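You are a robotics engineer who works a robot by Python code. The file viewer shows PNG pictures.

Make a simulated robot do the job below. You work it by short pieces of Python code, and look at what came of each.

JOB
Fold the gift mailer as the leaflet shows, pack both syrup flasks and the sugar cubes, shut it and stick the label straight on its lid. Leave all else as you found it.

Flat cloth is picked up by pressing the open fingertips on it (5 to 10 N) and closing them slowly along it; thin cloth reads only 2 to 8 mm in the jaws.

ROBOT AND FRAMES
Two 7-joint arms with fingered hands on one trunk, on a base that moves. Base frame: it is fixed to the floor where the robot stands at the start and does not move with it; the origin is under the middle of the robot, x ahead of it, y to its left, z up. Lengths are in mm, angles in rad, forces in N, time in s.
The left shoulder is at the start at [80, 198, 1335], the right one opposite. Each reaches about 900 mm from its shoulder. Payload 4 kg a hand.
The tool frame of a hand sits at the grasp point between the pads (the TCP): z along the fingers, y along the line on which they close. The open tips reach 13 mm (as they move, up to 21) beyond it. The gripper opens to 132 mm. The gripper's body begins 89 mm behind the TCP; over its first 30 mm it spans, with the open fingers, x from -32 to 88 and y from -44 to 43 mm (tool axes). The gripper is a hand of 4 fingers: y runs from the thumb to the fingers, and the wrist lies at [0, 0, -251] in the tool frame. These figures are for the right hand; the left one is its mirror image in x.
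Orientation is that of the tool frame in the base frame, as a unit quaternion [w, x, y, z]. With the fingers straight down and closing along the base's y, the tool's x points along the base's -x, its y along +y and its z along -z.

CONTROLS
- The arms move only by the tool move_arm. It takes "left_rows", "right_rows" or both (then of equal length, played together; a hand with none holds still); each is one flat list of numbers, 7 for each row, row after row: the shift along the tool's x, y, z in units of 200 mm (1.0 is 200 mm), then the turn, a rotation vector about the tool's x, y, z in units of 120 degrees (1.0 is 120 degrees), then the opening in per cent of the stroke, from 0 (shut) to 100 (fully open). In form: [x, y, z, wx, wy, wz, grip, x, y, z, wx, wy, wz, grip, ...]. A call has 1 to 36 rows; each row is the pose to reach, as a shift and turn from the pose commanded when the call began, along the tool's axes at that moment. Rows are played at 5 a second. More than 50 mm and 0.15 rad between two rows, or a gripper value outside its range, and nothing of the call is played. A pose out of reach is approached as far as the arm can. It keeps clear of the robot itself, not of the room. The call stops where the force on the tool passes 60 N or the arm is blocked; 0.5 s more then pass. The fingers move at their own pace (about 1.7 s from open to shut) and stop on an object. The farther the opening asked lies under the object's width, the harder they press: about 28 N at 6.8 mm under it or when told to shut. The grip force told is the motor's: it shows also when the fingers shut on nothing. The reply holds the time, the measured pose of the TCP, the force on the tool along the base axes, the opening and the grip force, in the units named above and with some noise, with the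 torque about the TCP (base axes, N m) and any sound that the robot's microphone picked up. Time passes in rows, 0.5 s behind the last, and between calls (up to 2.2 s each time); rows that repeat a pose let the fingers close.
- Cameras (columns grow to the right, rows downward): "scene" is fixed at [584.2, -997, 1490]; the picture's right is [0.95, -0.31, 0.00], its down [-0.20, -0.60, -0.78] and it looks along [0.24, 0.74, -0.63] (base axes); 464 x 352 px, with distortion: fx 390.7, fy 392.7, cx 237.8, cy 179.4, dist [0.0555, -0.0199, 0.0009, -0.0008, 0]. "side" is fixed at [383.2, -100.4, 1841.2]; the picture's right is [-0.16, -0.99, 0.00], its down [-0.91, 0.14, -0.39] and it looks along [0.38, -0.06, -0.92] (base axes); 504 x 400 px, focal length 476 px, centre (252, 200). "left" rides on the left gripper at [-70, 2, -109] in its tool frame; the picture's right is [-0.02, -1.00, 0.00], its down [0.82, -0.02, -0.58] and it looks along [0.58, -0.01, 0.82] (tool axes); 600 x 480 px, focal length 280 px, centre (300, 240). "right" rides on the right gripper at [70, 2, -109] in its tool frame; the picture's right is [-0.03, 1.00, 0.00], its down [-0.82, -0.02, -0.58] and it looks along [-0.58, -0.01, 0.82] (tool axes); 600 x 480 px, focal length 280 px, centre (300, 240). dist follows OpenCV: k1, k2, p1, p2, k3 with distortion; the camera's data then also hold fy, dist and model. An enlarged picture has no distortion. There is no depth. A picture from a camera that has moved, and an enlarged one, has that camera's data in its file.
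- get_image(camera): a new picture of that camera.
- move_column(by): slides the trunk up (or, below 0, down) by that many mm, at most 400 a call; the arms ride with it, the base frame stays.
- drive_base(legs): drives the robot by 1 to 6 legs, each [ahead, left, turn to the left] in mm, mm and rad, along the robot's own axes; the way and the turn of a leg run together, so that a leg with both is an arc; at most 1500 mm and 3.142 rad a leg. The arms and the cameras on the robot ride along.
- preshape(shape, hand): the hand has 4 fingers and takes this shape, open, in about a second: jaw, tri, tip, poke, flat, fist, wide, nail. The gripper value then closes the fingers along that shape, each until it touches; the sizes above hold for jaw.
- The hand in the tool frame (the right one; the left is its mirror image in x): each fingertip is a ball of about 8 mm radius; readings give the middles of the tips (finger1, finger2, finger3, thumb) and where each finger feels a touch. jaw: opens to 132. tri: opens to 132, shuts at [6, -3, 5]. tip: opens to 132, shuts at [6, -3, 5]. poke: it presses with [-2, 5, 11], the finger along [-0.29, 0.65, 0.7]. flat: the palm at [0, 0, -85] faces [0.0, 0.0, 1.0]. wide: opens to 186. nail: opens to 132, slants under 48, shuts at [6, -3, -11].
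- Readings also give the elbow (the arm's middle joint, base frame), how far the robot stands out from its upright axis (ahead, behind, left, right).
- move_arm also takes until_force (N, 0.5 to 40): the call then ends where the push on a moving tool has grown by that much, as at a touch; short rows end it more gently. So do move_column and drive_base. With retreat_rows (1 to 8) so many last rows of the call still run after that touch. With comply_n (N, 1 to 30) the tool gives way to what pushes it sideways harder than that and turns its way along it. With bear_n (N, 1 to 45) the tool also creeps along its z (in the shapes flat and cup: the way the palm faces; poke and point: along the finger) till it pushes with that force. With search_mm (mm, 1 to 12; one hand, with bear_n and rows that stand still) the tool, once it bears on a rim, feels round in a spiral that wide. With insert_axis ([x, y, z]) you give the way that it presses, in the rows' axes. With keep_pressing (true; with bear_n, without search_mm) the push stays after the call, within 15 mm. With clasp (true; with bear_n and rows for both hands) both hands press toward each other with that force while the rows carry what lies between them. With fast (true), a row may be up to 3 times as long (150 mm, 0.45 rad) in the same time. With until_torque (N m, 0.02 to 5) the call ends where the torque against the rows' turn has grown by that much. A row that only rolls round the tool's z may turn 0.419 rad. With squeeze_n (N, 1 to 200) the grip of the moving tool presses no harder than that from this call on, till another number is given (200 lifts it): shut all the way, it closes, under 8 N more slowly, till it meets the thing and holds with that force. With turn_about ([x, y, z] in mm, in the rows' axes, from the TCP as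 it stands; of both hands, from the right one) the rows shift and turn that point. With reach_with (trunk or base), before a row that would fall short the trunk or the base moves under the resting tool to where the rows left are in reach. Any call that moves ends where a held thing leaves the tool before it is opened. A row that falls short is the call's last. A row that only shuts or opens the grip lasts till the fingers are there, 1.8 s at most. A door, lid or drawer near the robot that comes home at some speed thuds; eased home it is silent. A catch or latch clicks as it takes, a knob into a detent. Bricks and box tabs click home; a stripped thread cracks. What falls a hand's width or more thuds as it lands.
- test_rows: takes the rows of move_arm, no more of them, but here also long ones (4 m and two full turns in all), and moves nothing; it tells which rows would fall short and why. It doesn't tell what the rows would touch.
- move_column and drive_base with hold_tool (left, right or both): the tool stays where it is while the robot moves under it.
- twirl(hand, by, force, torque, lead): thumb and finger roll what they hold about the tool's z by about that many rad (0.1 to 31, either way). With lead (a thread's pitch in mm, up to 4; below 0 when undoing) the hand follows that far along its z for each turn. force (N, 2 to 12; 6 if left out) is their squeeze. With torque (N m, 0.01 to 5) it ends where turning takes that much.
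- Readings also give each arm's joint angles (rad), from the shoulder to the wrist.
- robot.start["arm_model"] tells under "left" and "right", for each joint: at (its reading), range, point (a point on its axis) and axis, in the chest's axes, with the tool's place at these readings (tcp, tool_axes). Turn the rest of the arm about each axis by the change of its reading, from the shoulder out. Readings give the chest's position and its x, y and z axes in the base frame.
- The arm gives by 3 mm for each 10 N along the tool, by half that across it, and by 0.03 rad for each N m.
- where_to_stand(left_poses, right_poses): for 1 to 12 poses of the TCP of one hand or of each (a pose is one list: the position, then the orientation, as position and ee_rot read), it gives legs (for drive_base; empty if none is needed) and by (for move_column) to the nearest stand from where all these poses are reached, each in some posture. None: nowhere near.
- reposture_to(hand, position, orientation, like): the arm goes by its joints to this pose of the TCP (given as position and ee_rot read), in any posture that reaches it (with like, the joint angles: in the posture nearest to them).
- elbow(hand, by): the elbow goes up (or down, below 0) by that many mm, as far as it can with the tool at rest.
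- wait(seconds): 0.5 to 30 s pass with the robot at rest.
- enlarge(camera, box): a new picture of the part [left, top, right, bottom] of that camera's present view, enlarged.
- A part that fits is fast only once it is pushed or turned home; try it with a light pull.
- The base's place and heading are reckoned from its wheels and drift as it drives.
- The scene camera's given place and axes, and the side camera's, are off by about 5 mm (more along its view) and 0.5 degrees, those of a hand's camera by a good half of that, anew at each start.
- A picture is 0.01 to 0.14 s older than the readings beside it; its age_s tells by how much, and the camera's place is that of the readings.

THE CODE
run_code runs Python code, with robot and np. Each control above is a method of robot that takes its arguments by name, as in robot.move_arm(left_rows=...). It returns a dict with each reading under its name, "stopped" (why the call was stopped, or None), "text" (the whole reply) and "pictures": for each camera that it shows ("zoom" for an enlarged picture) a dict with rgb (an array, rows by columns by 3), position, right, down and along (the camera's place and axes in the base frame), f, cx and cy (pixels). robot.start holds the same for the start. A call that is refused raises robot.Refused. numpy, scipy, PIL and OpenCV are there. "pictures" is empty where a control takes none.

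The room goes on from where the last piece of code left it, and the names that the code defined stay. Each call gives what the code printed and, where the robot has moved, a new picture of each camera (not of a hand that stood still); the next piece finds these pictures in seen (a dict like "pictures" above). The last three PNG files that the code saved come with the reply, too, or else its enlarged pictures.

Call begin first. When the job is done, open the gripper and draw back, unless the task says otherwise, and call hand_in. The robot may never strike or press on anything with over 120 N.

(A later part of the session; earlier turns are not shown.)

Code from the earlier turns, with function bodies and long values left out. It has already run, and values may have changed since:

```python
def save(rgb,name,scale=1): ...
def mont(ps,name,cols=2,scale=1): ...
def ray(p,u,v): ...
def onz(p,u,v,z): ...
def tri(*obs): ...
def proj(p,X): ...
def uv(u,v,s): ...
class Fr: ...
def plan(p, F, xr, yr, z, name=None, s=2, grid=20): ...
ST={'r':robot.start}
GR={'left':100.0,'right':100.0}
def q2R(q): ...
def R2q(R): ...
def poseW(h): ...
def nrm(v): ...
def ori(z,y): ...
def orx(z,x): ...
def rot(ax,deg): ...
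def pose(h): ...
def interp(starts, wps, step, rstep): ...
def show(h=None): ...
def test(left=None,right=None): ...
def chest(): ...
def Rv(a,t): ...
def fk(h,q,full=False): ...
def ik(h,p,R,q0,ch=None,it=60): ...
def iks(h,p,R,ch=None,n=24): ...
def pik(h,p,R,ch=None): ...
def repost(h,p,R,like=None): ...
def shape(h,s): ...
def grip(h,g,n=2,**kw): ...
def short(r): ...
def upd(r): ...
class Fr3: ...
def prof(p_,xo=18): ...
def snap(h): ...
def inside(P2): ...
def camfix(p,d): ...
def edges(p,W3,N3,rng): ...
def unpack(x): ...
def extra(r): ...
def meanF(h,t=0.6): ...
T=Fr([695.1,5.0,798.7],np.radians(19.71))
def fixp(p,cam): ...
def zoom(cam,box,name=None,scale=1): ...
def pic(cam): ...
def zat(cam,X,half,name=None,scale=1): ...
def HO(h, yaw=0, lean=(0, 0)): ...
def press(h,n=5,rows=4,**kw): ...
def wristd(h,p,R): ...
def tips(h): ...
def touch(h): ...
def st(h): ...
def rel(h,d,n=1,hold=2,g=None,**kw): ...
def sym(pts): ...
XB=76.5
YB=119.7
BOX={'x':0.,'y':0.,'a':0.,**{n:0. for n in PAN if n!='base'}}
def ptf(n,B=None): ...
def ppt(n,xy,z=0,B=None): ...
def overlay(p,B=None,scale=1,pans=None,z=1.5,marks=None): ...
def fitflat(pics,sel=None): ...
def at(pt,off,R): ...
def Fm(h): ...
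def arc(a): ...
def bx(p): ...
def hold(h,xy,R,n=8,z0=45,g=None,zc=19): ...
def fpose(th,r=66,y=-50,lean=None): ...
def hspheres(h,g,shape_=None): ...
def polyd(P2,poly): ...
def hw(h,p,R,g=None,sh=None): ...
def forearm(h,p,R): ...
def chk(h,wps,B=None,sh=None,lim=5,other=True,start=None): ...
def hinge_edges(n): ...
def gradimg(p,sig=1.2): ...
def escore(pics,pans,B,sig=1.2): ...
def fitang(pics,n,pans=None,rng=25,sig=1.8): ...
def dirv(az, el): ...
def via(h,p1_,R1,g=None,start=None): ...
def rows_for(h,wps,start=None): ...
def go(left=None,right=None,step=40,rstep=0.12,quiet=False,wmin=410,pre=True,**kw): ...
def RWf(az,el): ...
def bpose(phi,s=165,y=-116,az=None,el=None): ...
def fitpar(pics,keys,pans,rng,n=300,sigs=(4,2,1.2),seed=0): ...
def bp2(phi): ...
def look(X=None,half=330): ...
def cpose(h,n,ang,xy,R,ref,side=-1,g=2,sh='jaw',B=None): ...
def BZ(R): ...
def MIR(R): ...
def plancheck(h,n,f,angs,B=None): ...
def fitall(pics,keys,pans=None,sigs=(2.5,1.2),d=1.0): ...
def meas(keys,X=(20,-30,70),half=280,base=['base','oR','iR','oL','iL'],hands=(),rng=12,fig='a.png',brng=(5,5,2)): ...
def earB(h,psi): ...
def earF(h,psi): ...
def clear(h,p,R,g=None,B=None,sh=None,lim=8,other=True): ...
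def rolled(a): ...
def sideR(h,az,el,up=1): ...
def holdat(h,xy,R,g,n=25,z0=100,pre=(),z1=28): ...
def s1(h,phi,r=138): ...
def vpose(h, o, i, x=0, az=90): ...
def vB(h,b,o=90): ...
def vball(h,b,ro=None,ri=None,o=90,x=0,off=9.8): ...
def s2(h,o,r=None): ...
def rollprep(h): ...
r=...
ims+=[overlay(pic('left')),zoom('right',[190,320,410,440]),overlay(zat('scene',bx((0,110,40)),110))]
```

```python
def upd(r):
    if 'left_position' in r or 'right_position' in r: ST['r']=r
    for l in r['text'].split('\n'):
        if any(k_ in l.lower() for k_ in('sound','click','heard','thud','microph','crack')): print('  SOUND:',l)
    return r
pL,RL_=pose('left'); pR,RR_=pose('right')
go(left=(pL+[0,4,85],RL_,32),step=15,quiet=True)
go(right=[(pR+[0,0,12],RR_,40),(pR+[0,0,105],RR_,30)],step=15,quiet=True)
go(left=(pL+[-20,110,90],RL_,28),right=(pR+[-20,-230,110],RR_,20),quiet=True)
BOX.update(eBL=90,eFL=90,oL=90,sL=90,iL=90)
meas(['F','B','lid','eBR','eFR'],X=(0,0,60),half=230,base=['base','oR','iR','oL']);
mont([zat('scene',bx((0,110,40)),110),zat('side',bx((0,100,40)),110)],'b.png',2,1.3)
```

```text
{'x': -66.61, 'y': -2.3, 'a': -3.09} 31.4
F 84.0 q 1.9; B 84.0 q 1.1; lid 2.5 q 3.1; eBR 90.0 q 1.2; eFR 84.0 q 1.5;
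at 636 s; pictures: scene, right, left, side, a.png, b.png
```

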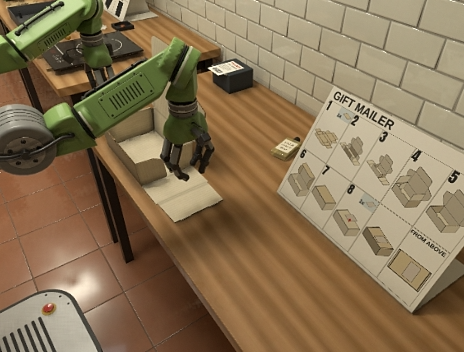

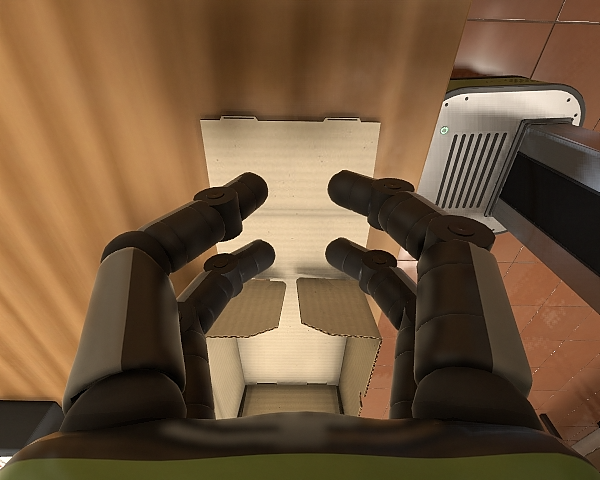

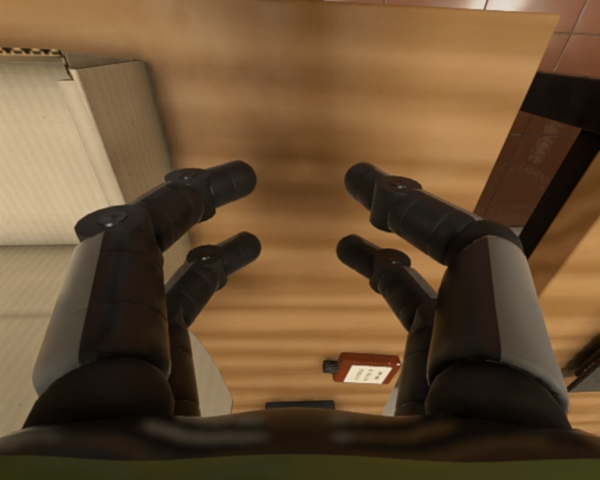

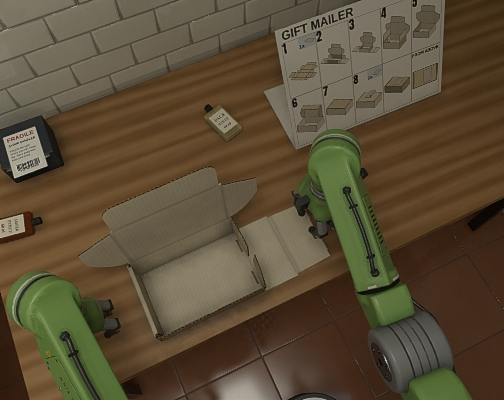

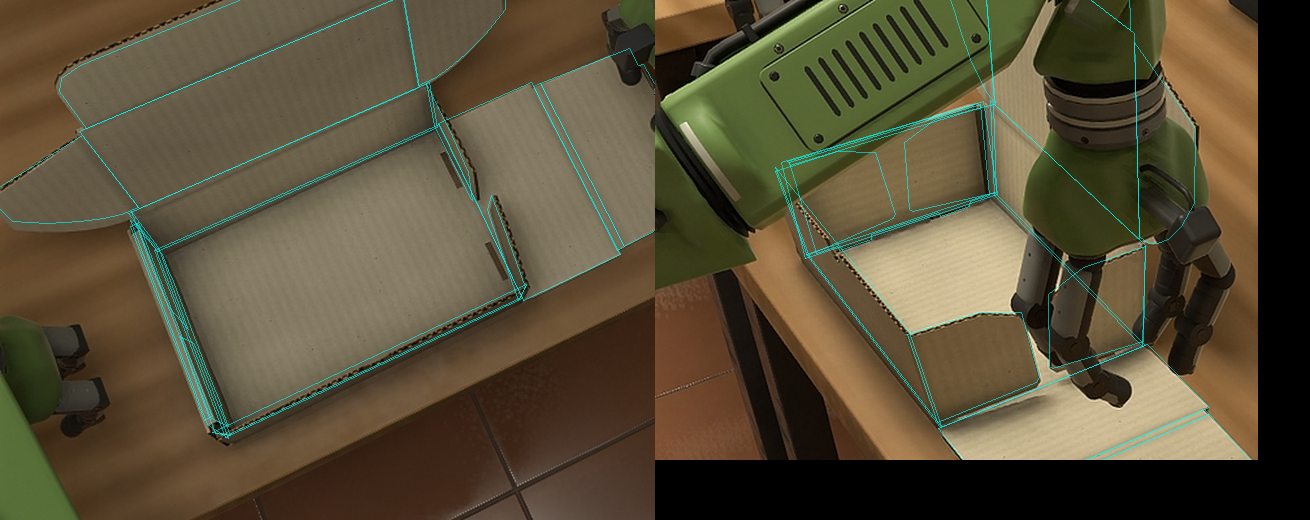

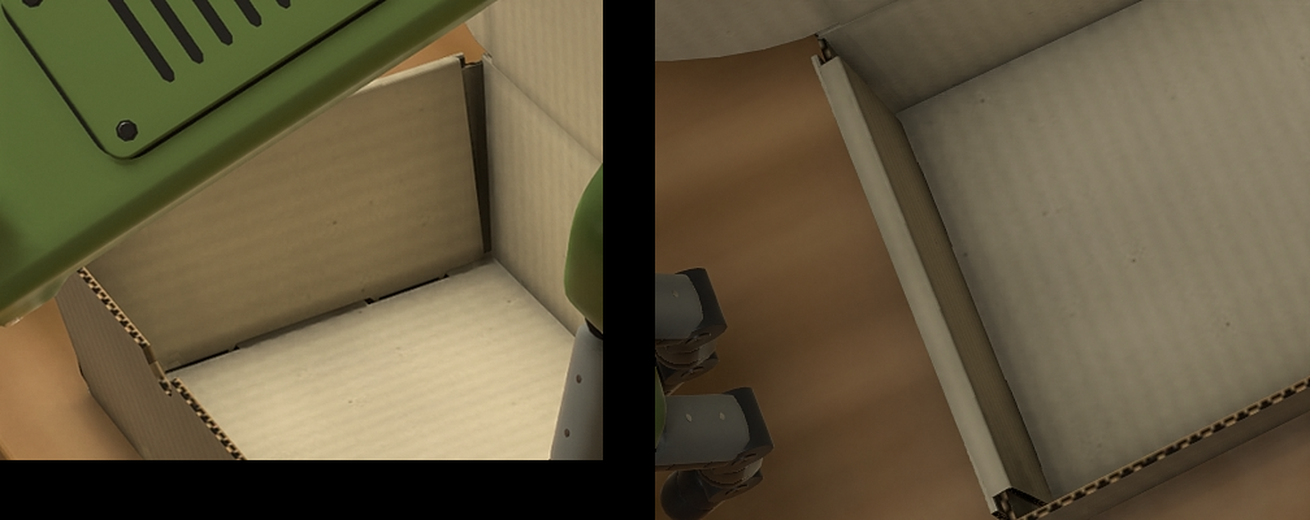

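```python
RS=sideR('right',68,28)
w=via('right',(-110,-350,125),RS,20); chk('right',w); go(right=w,quiet=True)
RPl=HO('left',-90+BOX['a'])
pp=ppt('F',(-XB-66,-42))
w=via('left',(-130,120,135),RPl,28)+[(pp+[0,0,55],RPl,28),(pp,RPl,28)]
chk('left',w); go(left=w)
r=grip('left',0,4,squeeze_n=14); st('left')
p,R=pose('left')
RP1=HO('left',-90); tgt=np.array([-70-76.5,-42,p[2]])
go(left=[(p+[0,0,2],R),(tgt+[0,0,2],RP1)],step=5,rstep=0.03,quiet=True)
piv=np.array([0,122,0.])
def rolled(a): Q=rot('x',-a); return piv+Q@(tgt+[0,0,2]-piv),Q@RP1
go(left=[rolled(4),rolled(8.5)],step=6,rstep=0.03); st('left')
BOX.update(x=-70,y=0,a=0,F=87)
pa,pb=zat('scene',(-70,-180,40),220),zat('side',(-70,-150,40),260); pc=pic('right')
mont([pa,pb,pc],'a.png',3,1)
```

```text
L [-150.8  -38.4   65. ] z [-0.0, 0.01, -1.0] y [-1.0, 0.05, 0.0] F [-0.1 -0.9  0.3] w 37.0 gf 0.1 q [-0.55, -0.03, 0.91, 0.97, 0.87, -2.36, -1.78]
L [-150.2  -37.3   64. ] F [ 0.  -0.1  0.1] w 0.0 touch [[-19.1, 1.6, 4.9], [17.5, 1.9, 3.3], [19.0, -1.4, 5.4], [-19.2, -0.9, 4.5]]
L [-146.3  -29.9   90.5] z [0.0, -0.15, -0.99] y [-1.0, 0.0, -0.0] F [ 0.2 -0.2 -1.2] w 0.0 gf 13.7 q [-0.45, -0.12, 1.0, 1.04, 1.02, -2.35, -1.78]
L [-146.3  -29.9   90.5] F [ 0.2 -0.2 -1.2] w 0.0 touch [[-19.1, 1.7, 5.3], [18.2, 0.7, 2.9], [19.3, -2.1, 4.8], [-19.3, -1.2, 5.3]]
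at 652 s; pictures: scene, right, left, side, a.png
```

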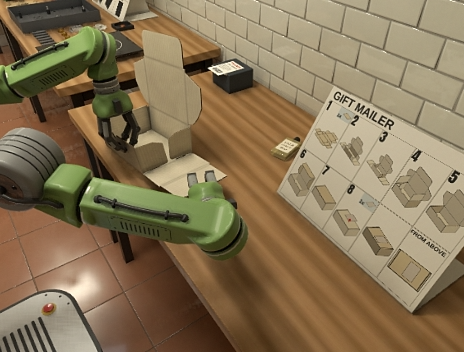

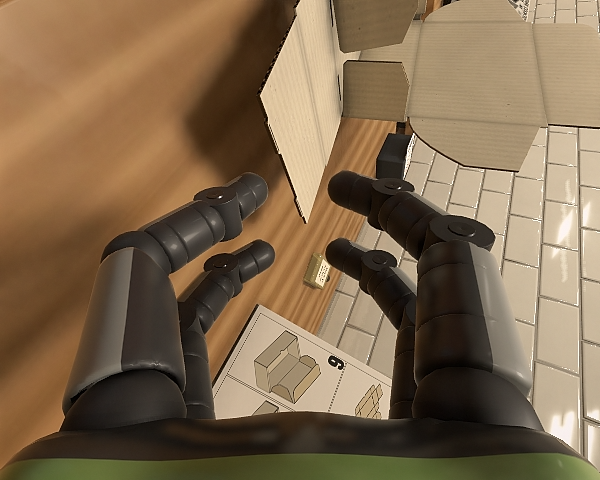

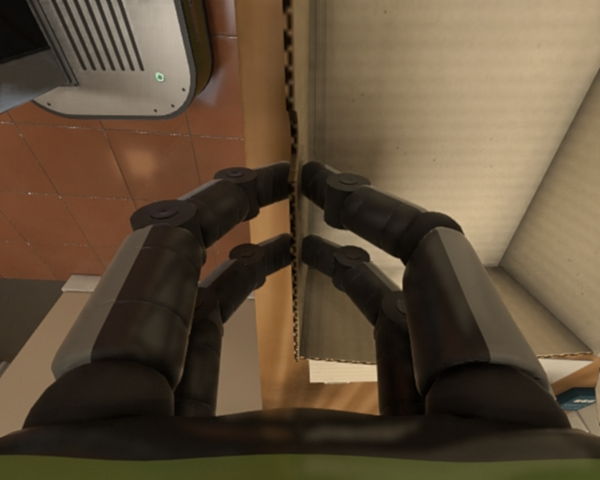

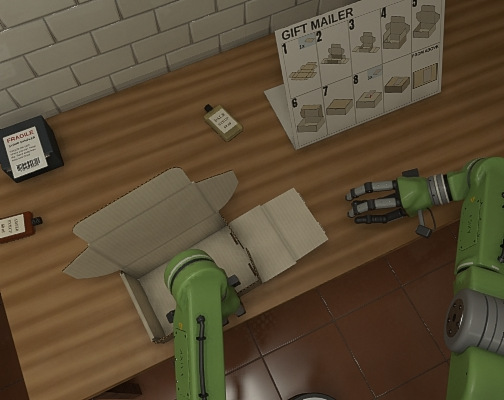

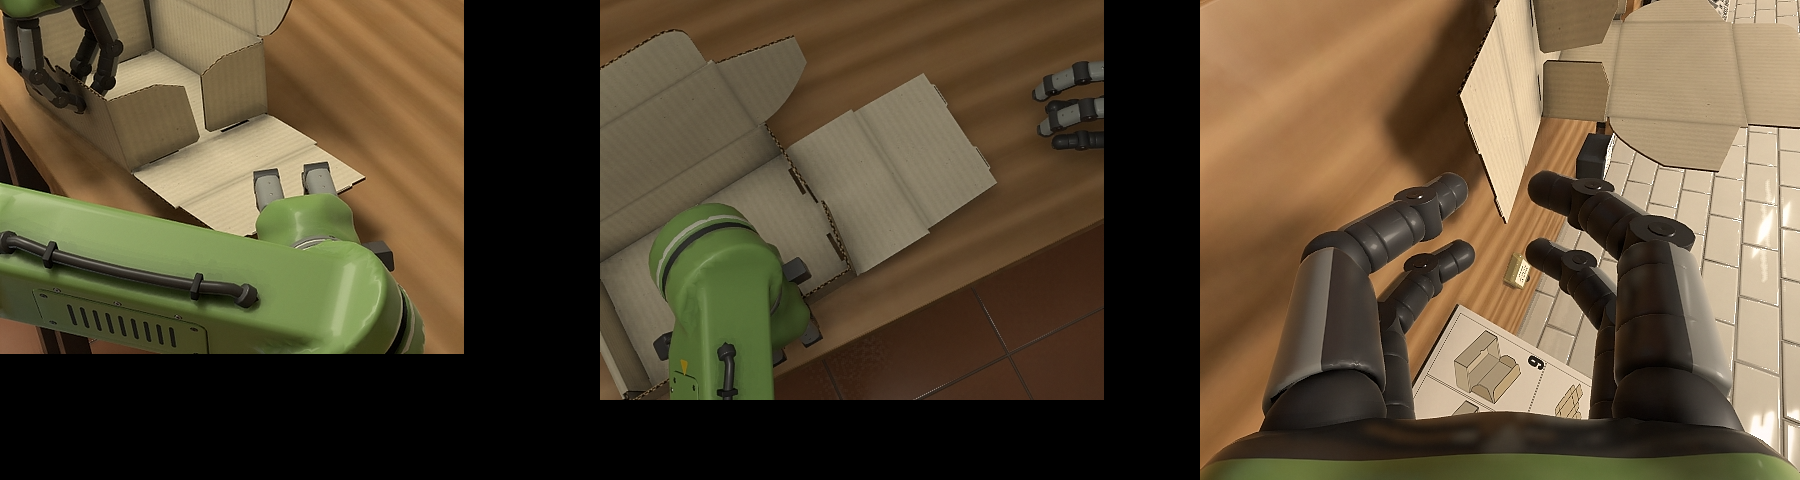

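```python
E=[]
for nm,a,b in (('far',(306,223),(323,73)),('near',(259,95),(397,182))):
    X,e=tri((pc,*a),(pb,*b)); E.append(T.l(X)); print(nm,E[-1],e)
m=(E[0]+E[1])/2
d=np.r_[RS[:2,2]/np.linalg.norm(RS[:2,2]),0]; tg=np.array([m[0]-3,m[1]+34,m[2]+3]); print(tg)
assert 40<tg[2]<75
go(right=[(tg-d*85+[0,0,30],RS,20),(tg-d*75,RS,20)],quiet=True)
go(right=[(tg,RS,20)],step=8); print(touch('right'))
go(left=[rolled(4),(tgt+[0,0,0.5],RP1)],step=5,rstep=0.03,quiet=True); st('right'); st('left')
r=grip('left',28,4,squeeze_n=14)
p,R=pose('left'); go(left=(p+[0,0,52],R),quiet=True)
BOX.update(x=-68,F=86,oR=12,sR=3,iR=3)
holdat('left',(0,38),HO('left',-90),45,n=20,z0=118,z1=45)
meas(['F','B','lid','eBR','eFR','oR'],X=(0,-40,60),base=['base','oL','F','wL','wR','tuck'],hands=['left','right'],brng=(10,8,3));
```

```text
far [  10.8 -279.5   65.7] [0.2, 0.2]
near [-129.3 -283.9   68.2] [0.3, 0.3]
[ -62.2 -247.7   69.9]
R [ -63.7 -242.    68.6] z [0.37, 0.8, -0.47] y [0.19, 0.43, 0.88] F [ 0.  -0.8 -0.6] w 26.8 gf 0.0 q [0.58, -0.05, 1.05, 0.38, 1.7, -1.94, -1.17]
None
R [ -63.5 -242.3   68.6] F [-0.3 -0.2 -0.4] w 26.4 touch [None, None, None, [19.5, -12.7, 2.7]]
L [-145.2  -42.5   66.7] F [0.2 0.9 0.8] w 0.0 touch [[-19.2, 2.1, 3.8], [17.2, 0.4, 3.7], [18.6, -1.4, 5.7], [-18.9, -2.0, 6.8]]
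  STOPPED: stopped in row 7 (left hand): the force on the tool changed by as much as was asked; the commanded pose now lies on the row's line, as far along as the tool got
L [-67.6  38.7  18.8] F [-1.9  1.3 17. ] w 59.4 touch [[-18.3, 38.9, 14.0], [18.0, 38.5, 14.6], [17.3, -38.5, 13.5], None]
{'x': -67.7, 'y': 1.07, 'a': 0.6} 35.8
F 87.0 q 1.5; B 84.0 q 1.3; lid 2.0 q 2.2; eBR 89.0 q 1.8; eFR 83.0 q 1.5; oR 24.0 q 2.0;
at 670 s; pictures: scene, right, left, side, a.png
```

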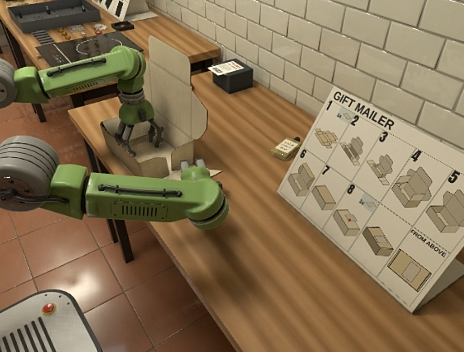

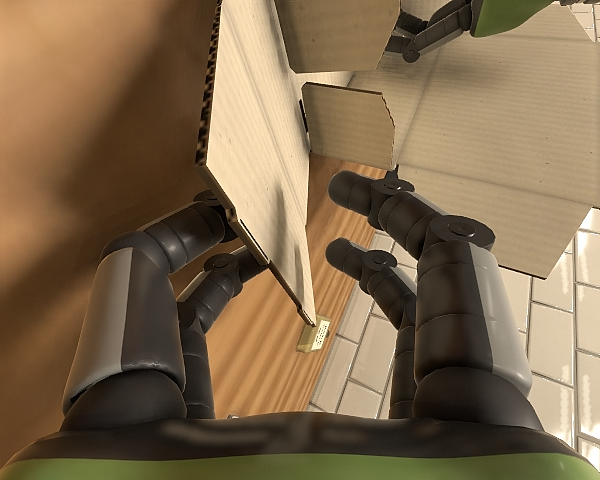

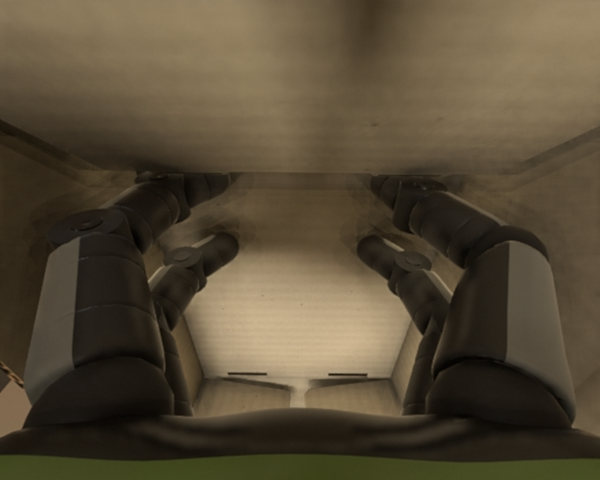

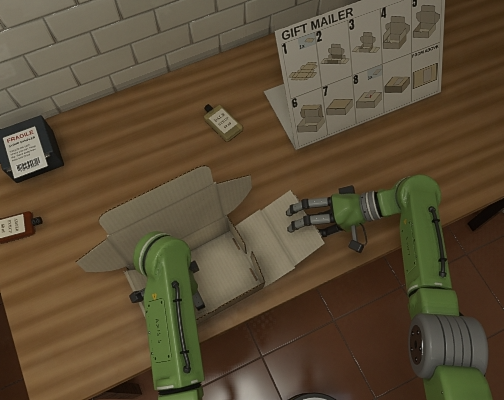

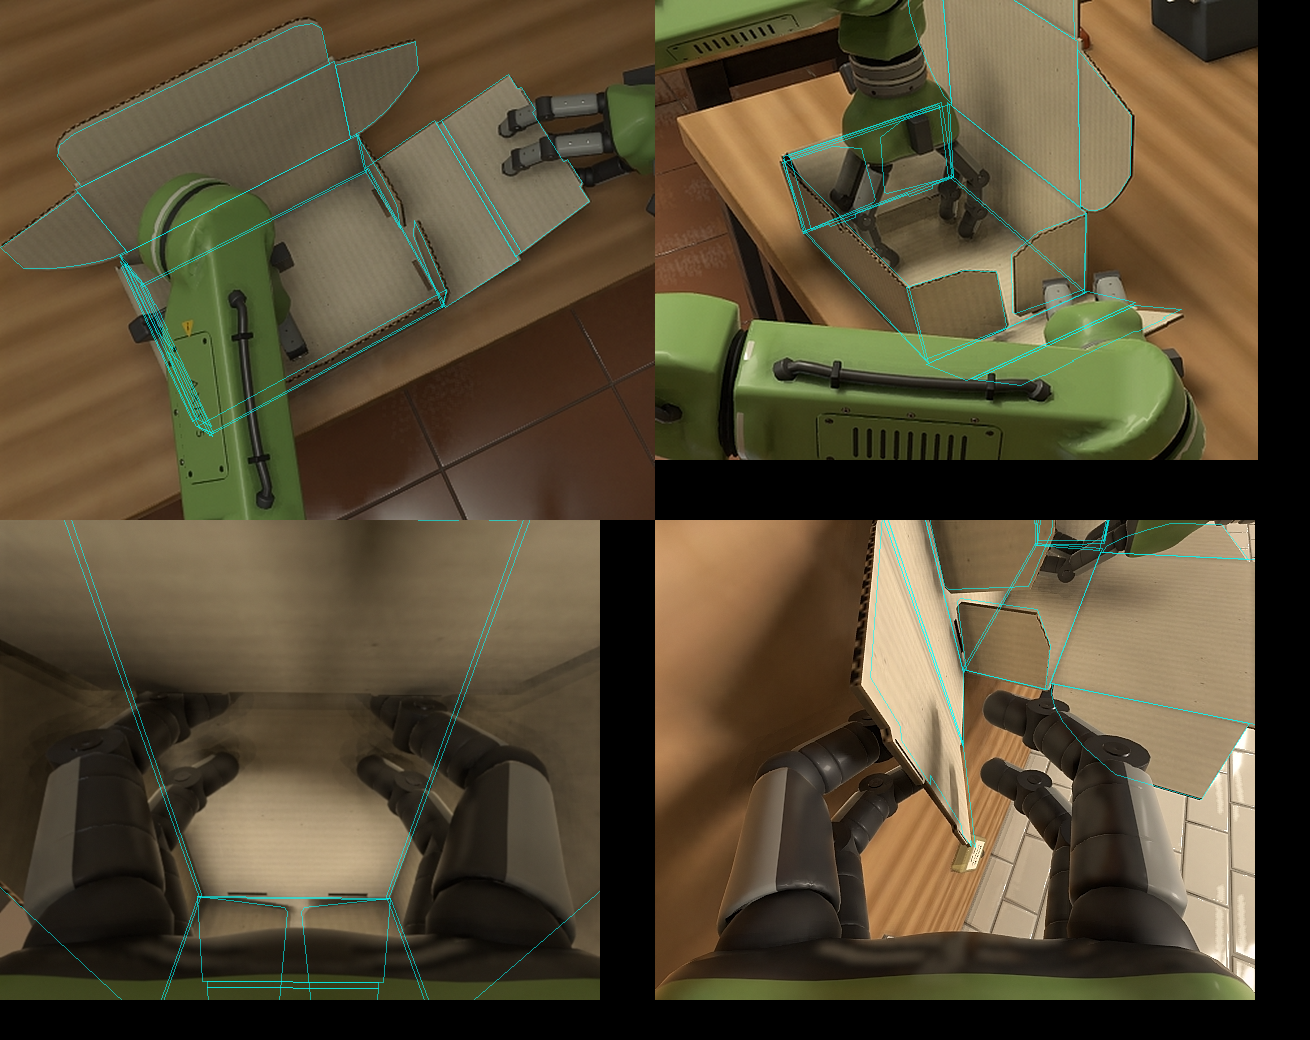

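```python
pa,pb,pc=zat('scene',bx((0,100,50)),120),zat('side',bx((0,110,50)),130),zoom('right',[300,0,500,160])
BOX.update(oL=75,sL=75,iL=65)
fitpar([pa,pb,pic('left')],['oL','iL'],['oL','sL','iL'],[15,25],n=200)
mont([overlay(pa,pans=['oL','sL','iL'],scale=1.3),overlay(pb,pans=['oL','sL','iL'],scale=1.3),pc,overlay(pic('left'),pans=['iL'])],'a.png',2); print(touch('left'))
```

```text
{'oL': 86.17, 'iL': 65.24} 9.1
[[-18.3, 38.9, 14.0], [18.0, 38.5, 14.6], [17.3, -38.5, 13.5], None]
at 670 s; pictures: a.png
```

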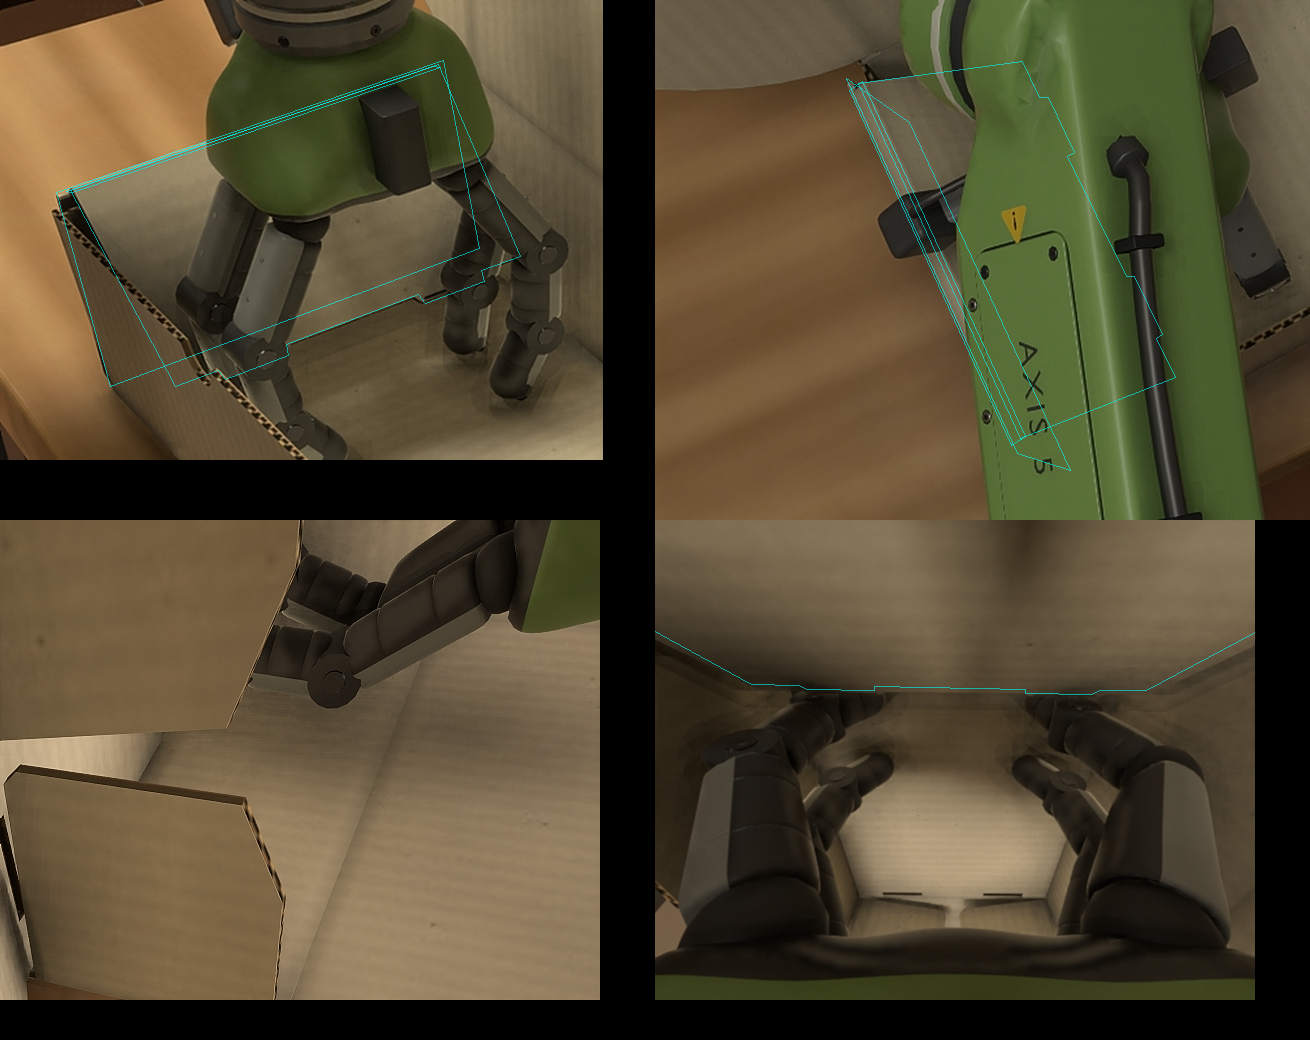

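```python
def s1(h,phi,r=138):
    s_=1 if h=='left' else -1; a=np.radians(phi)
    return bx((3,s_*(YB+r*np.cos(a)),1.6+r*np.sin(a))),sideR(h,np.interp(phi,[22,90],[68,82]),np.interp(phi,[22,90],[28,55])),np.interp(phi,[40,85],[20,27])
for seg in ((33,40,48),(56,65,75),(82,88,92)):
    go(right=[s1('right',a) for a in seg],step=12,quiet=True); print(seg[-1],meanF('right'),touch('right'))
go(right=[s1('right',a) for a in (85,75,66,60)],step=12,quiet=True); print(meanF('right'),touch('right'))
w=s1('right',56,r=200); go(right=(w[0],sideR('right',70,35),24),step=15,quiet=True)
BOX.update(oR=56,sR=2,iR=2)
meas(['oR','iR','oR'],X=(0,-80,70),half=220,base=['base','F','wL','wR','tuck'],brng=(3,3,1),hands=['left','right'],rng=15);
print(rollprep('right'))
```

```text
48 [-0.3 -1.2 -0.3] [None, None, None, [20.0, -15.4, 7.2]]
75 [ 0.2 -0.9  0.2] [None, None, None, [20.0, -18.5, 9.2]]
92 [-0.5 -1.1  0.3] [None, None, None, [19.2, -20.5, 10.2]]
[-0.3 -0.1 -0.2] None
{'x': -68.98, 'y': -0.29, 'a': 0.89} 29.1
oR 53.5 q 2.0; iR 2.0 q 2.2; oR 53.5 q 1.9; 
[ -67.6 -201.1   57.9]
[(array([ -73.3, -271. ,  162.6]), array([[-0.9,  0.2,  0.3],
       [ 0.3,  0.5,  0.8],
       [ 0. ,  0.8, -0.6]]), 2), (array([ -82.6, -266.1,   92.9]), array([[-1. ,  0.1,  0.3],
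       [ 0.3,  0.2,  0.9],
       [ 0. ,  1. , -0.3]]), 2), (array([ -75.6, -231.1,   57.9]), array([[-1. ,  0.1,  0.3],
       [ 0.3,  0.2,  0.9],
       [ 0. ,  1. , -0.3]]), 2), (array([ -67.6, -201.1,   57.9]), array([[-1. ,  0.1,  0.3],
       [ 0.3,  0.2,  0.9],
       [ 0. ,  1. , -0.3]]), 2)]
at 681 s; pictures: scene, right, side, a.png
```

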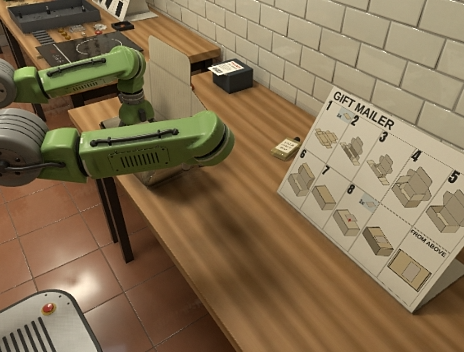

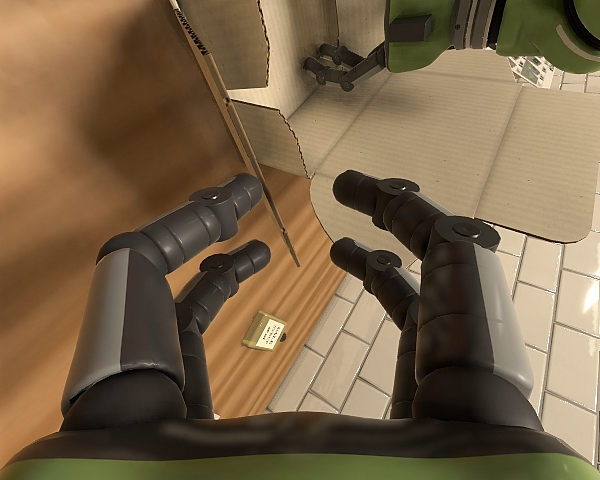

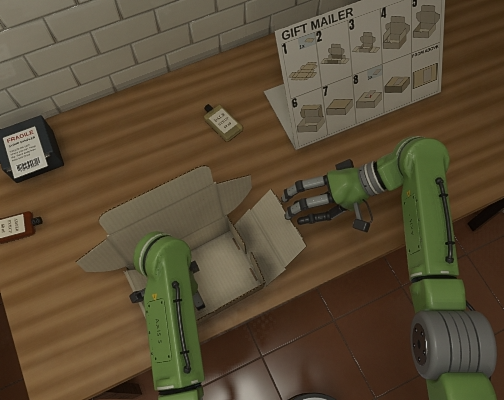

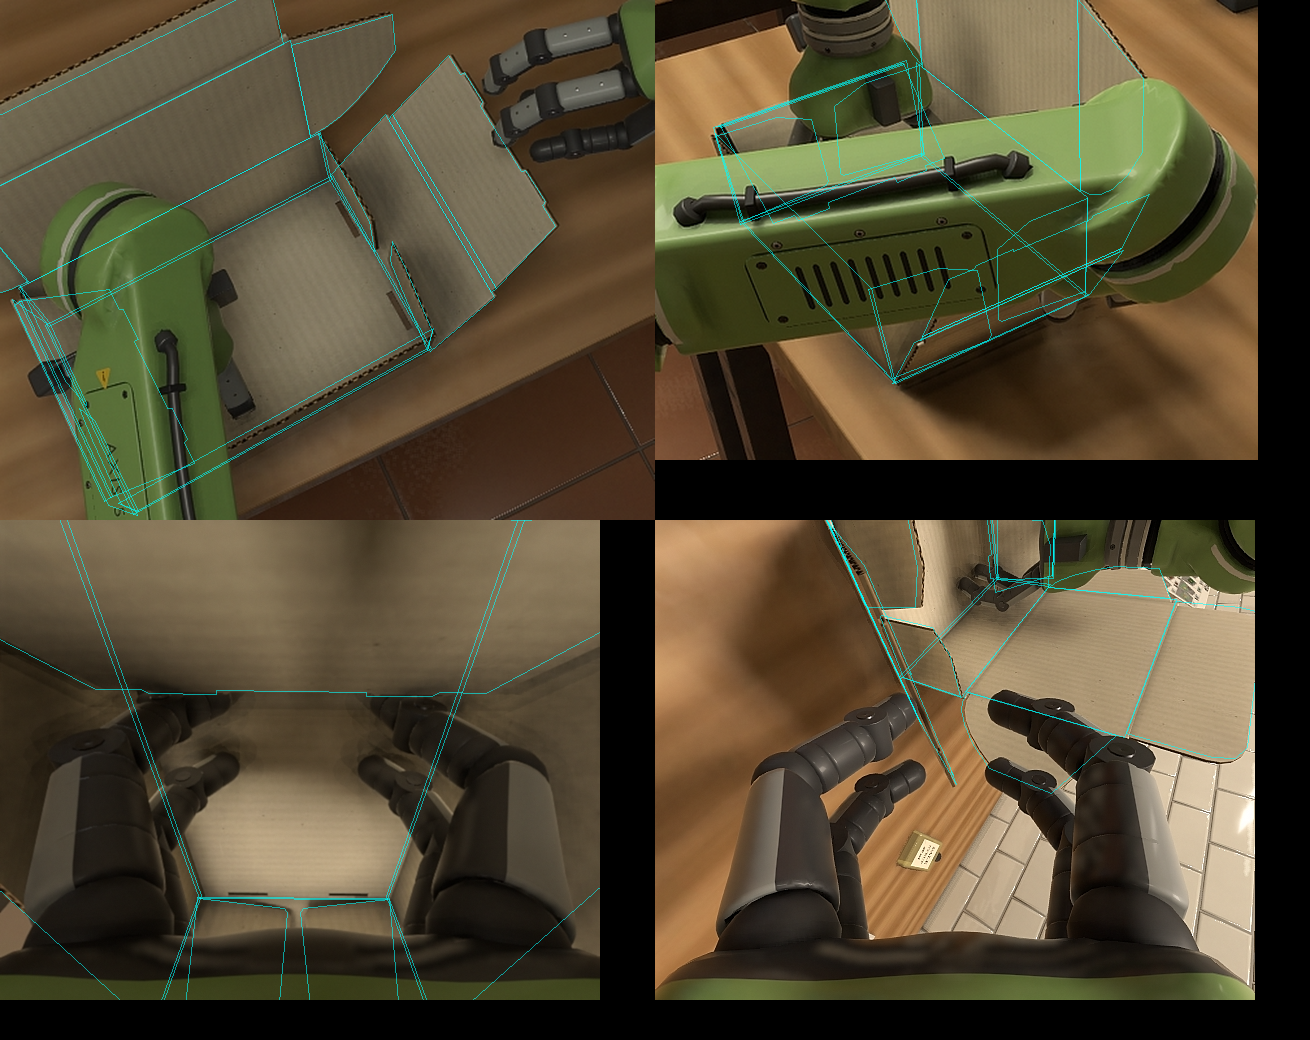

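```python
w=rollprep('right'); go(right=w,step=25,quiet=True)
for seg in ((57,62,68,74),(80,85,90)):
    go(right=[s2('right',a) for a in seg],step=8,quiet=True); print(seg[-1],meanF('right'),touch('right'))
el=np.radians(15); u=np.array([np.sin(el),-np.cos(el)]); up=np.array([119.,130.])
go(right=[vpose('right',up+u*L,up) for L in (19,40,60,80,93)],step=6,quiet=True); print(meanF('right'),touch('right'))
go(right=vball('right',30),step=4,quiet=True); print(meanF('right'),touch('right'))
def vb2(h,b,**k_): return vball(h,b,ro=np.interp(b,[30,180],[42,24]),ri=np.interp(b,[30,180],[45,60]),**k_)
for seg in ((40,50,60),(70,80,90),(100,110,120),(130,140)):
    go(right=[vb2('right',b) for b in seg],step=5,rstep=0.05,quiet=True,squeeze_n=20); print(seg[-1],meanF('right'),ST['r']['right_width'],ST['r']['right_grip_force'],touch('right'))
BOX.update(oR=90,sR=70,iR=70)
meas(['iR'],X=(0,-90,50),half=130,base=None,hands=['left','right'],rng=25);
```

```text
[ -67.6 -201.1   57.9]
74 [ 0.4 -0.7 -0.4] [[23.9, 8.4, 14.2], None, None, None]
90 [ 0.1 -1.1 -0.2] [[18.4, 8.8, 15.0], None, None, None]
[ 0.3 -1.1  0.7] [[18.1, 48.6, 14.9], None, None, None]
[-0.2 -1.8  0.3] [None, [-19.9, 48.3, 13.4], None, None]
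60 [ 0.7 -1.5  1.2] 79.4 0.1 [[19.2, 47.6, 13.3], [-18.1, 45.2, 11.2], None, None]
90 [ 0.3 -1.4  1.7] 75.1 0.1 [[17.6, 41.4, 11.4], [-18.6, 41.0, 10.8], None, None]
120 [-0.2 -0.3  3.4] 60.6 0.1 [[18.2, 34.2, 10.3], [-17.7, 31.3, 9.5], None, None]
140 [-1.6 -1.9  1.8] 42.5 1.1 [[18.1, 21.9, 7.6], [-18.2, 21.2, 6.8], [-18.0, -22.6, 7.2], [18.1, -23.5, 7.4]]
iR 70.0 q 1.7;
at 702 s; pictures: scene, right, side, a.png
```

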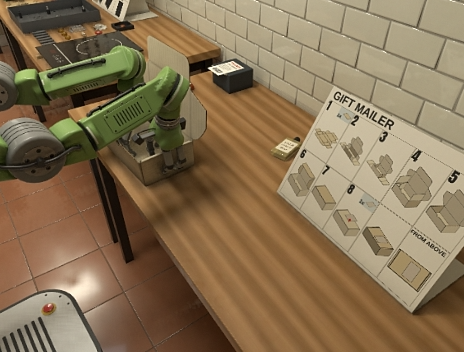

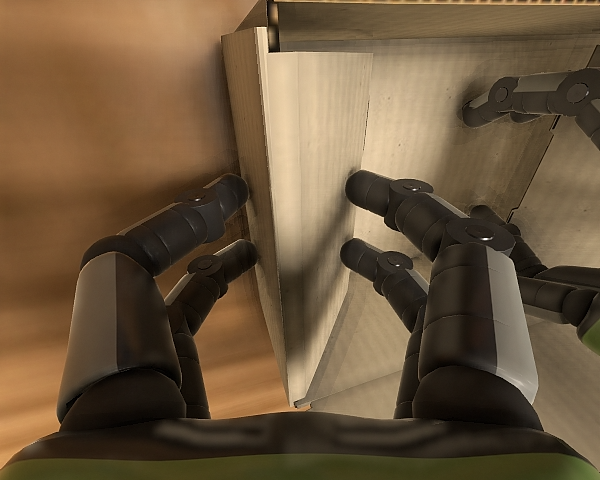

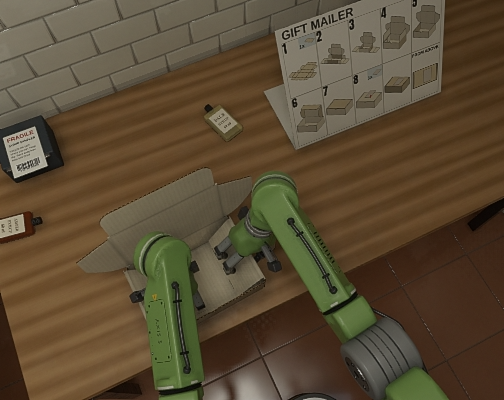

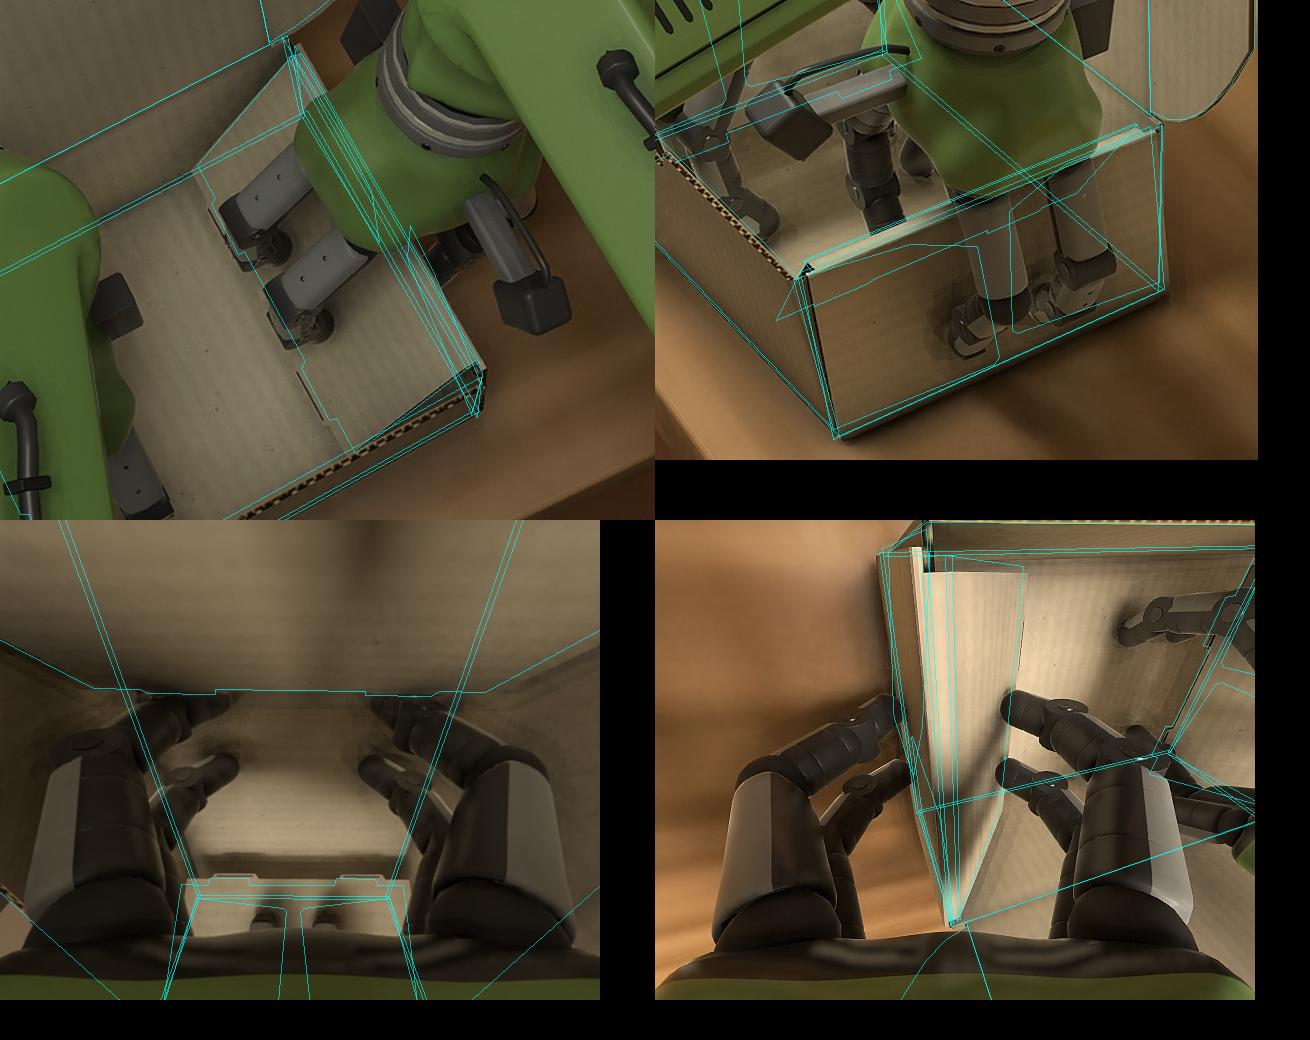

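```python
ims=[]
for seg in ((146,152),(157,161),(165,169),(173,176),(180,)):
    r=go(right=[vb2('right',b,x=0) for b in seg],step=3,rstep=0.04,quiet=True,squeeze_n=20); print(seg[-1],round(GR['right']),meanF('right'),ST['r']['right_width'],ST['r']['right_grip_force'],touch('right'))
    if seg[-1] in(161,169,180): ims.append(zoom('left',[190,330,410,420])['rgb'][120:360])
r=grip('right',0,4,squeeze_n=28); print(r['right_width'],r['right_grip_force'],Fm('right'))
ims.append(zoom('left',[190,330,410,420])['rgb'][120:360])
mont(ims,'a.png',2)
mont([zoom('right',[240,0,400,128]),zat('scene',bx((-70,-115,70)),45)],'b.png',2)
```

```text
152 28 [-0.  -1.4  2.6] 32.2 0.8 [[18.6, 15.2, 5.5], None, [-17.5, -17.9, 6.9], [17.9, -18.1, 7.8]]
161 22 [ 0.9 -1.6  0.8] 30.3 4.0 [[16.7, 13.7, 5.8], [-18.3, 12.7, 6.4], [-18.1, -14.8, 4.9], [17.9, -14.9, 4.9]]
  SOUND: heard: click, click
169 16 [-1.6 -3.6 -0.1] 20.3 1.6 [None, None, [-17.7, -8.7, 4.7], [17.9, -9.0, 5.4]]
176 11 [ 1.5 -2.   0.9] 15.4 5.7 [[18.3, 2.4, 2.6], [-18.3, 2.6, 3.8], [-17.8, -5.4, 3.1], [17.7, -6.3, 3.2]]
180 7 [ 2.1  2.4 -0.1] 15.3 19.7 [[17.5, 2.8, 2.1], [-18.0, 3.4, 1.5], [-18.0, -6.2, 2.5], [18.6, -5.7, 3.2]]
15.3 27.7 [2.2 2.2 0.2]
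at 712 s; pictures: scene, right, side, a.png, b.png
```

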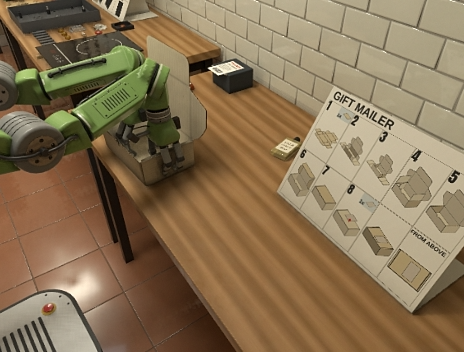

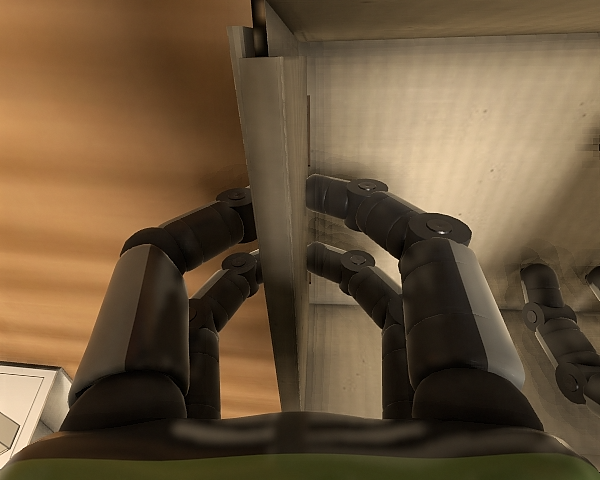

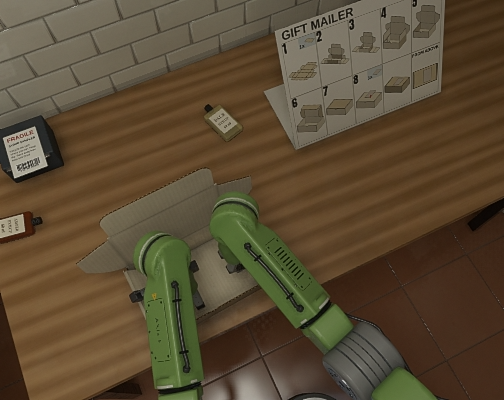

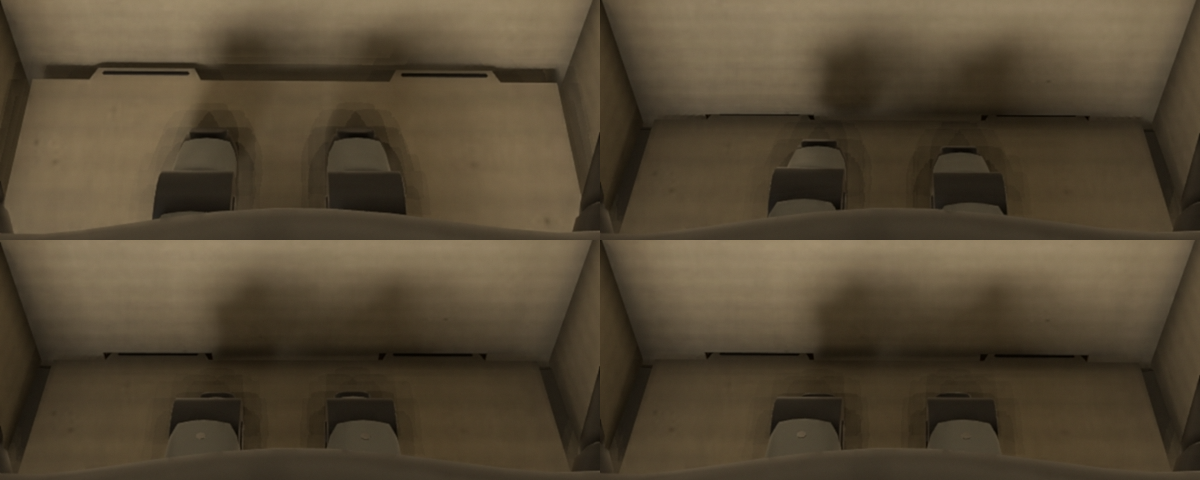

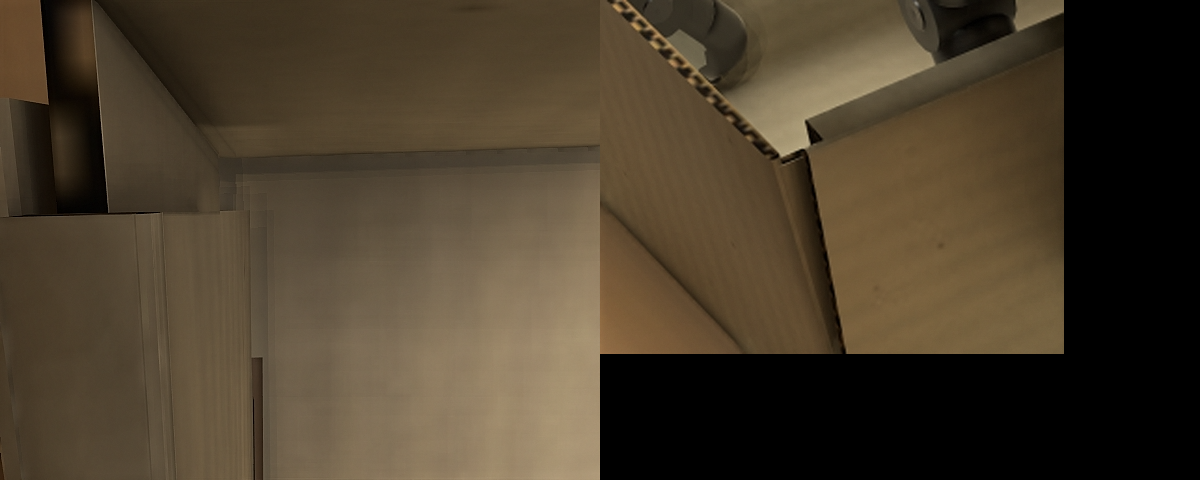

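```python
for g in (14,30): r=grip('right',g,3)
BOX.update(sR=90,iR=90,eBR=90,eFR=90)
pL,RL_=pose('left'); pR,RR_=pose('right')
go(right=(pR+[0,-8,90],RR_,30),step=15,quiet=True)
go(left=[(pL+[0,-3,12],RL_,40),(pL+[0,-3,108],RL_,35)],step=15,quiet=True)
go(left=(pL+[-15,170,125],RL_,35),right=(pR+[-20,-120,110],RR_,30),quiet=True)
meas(['F','B','lid','oL','iL'],X=(0,0,60),half=200,base=['base','F','wL','wR','tuck','oR'],brng=(3,3,1));
mont([zat('scene',bx((0,100,40)),100),zat('side',bx((0,-100,40)),110)],'b.png',2,1.3)
```

```text
{'x': -68.98, 'y': -0.64, 'a': 1.84} 29.0
F 88.0 q 1.9; B 96.0 q 1.2; lid 9.5 q 1.7; oL 90.67 q 1.1; iL 58.239999999999995 q 1.2;
at 722 s; pictures: scene, right, left, side, a.png, b.png
```

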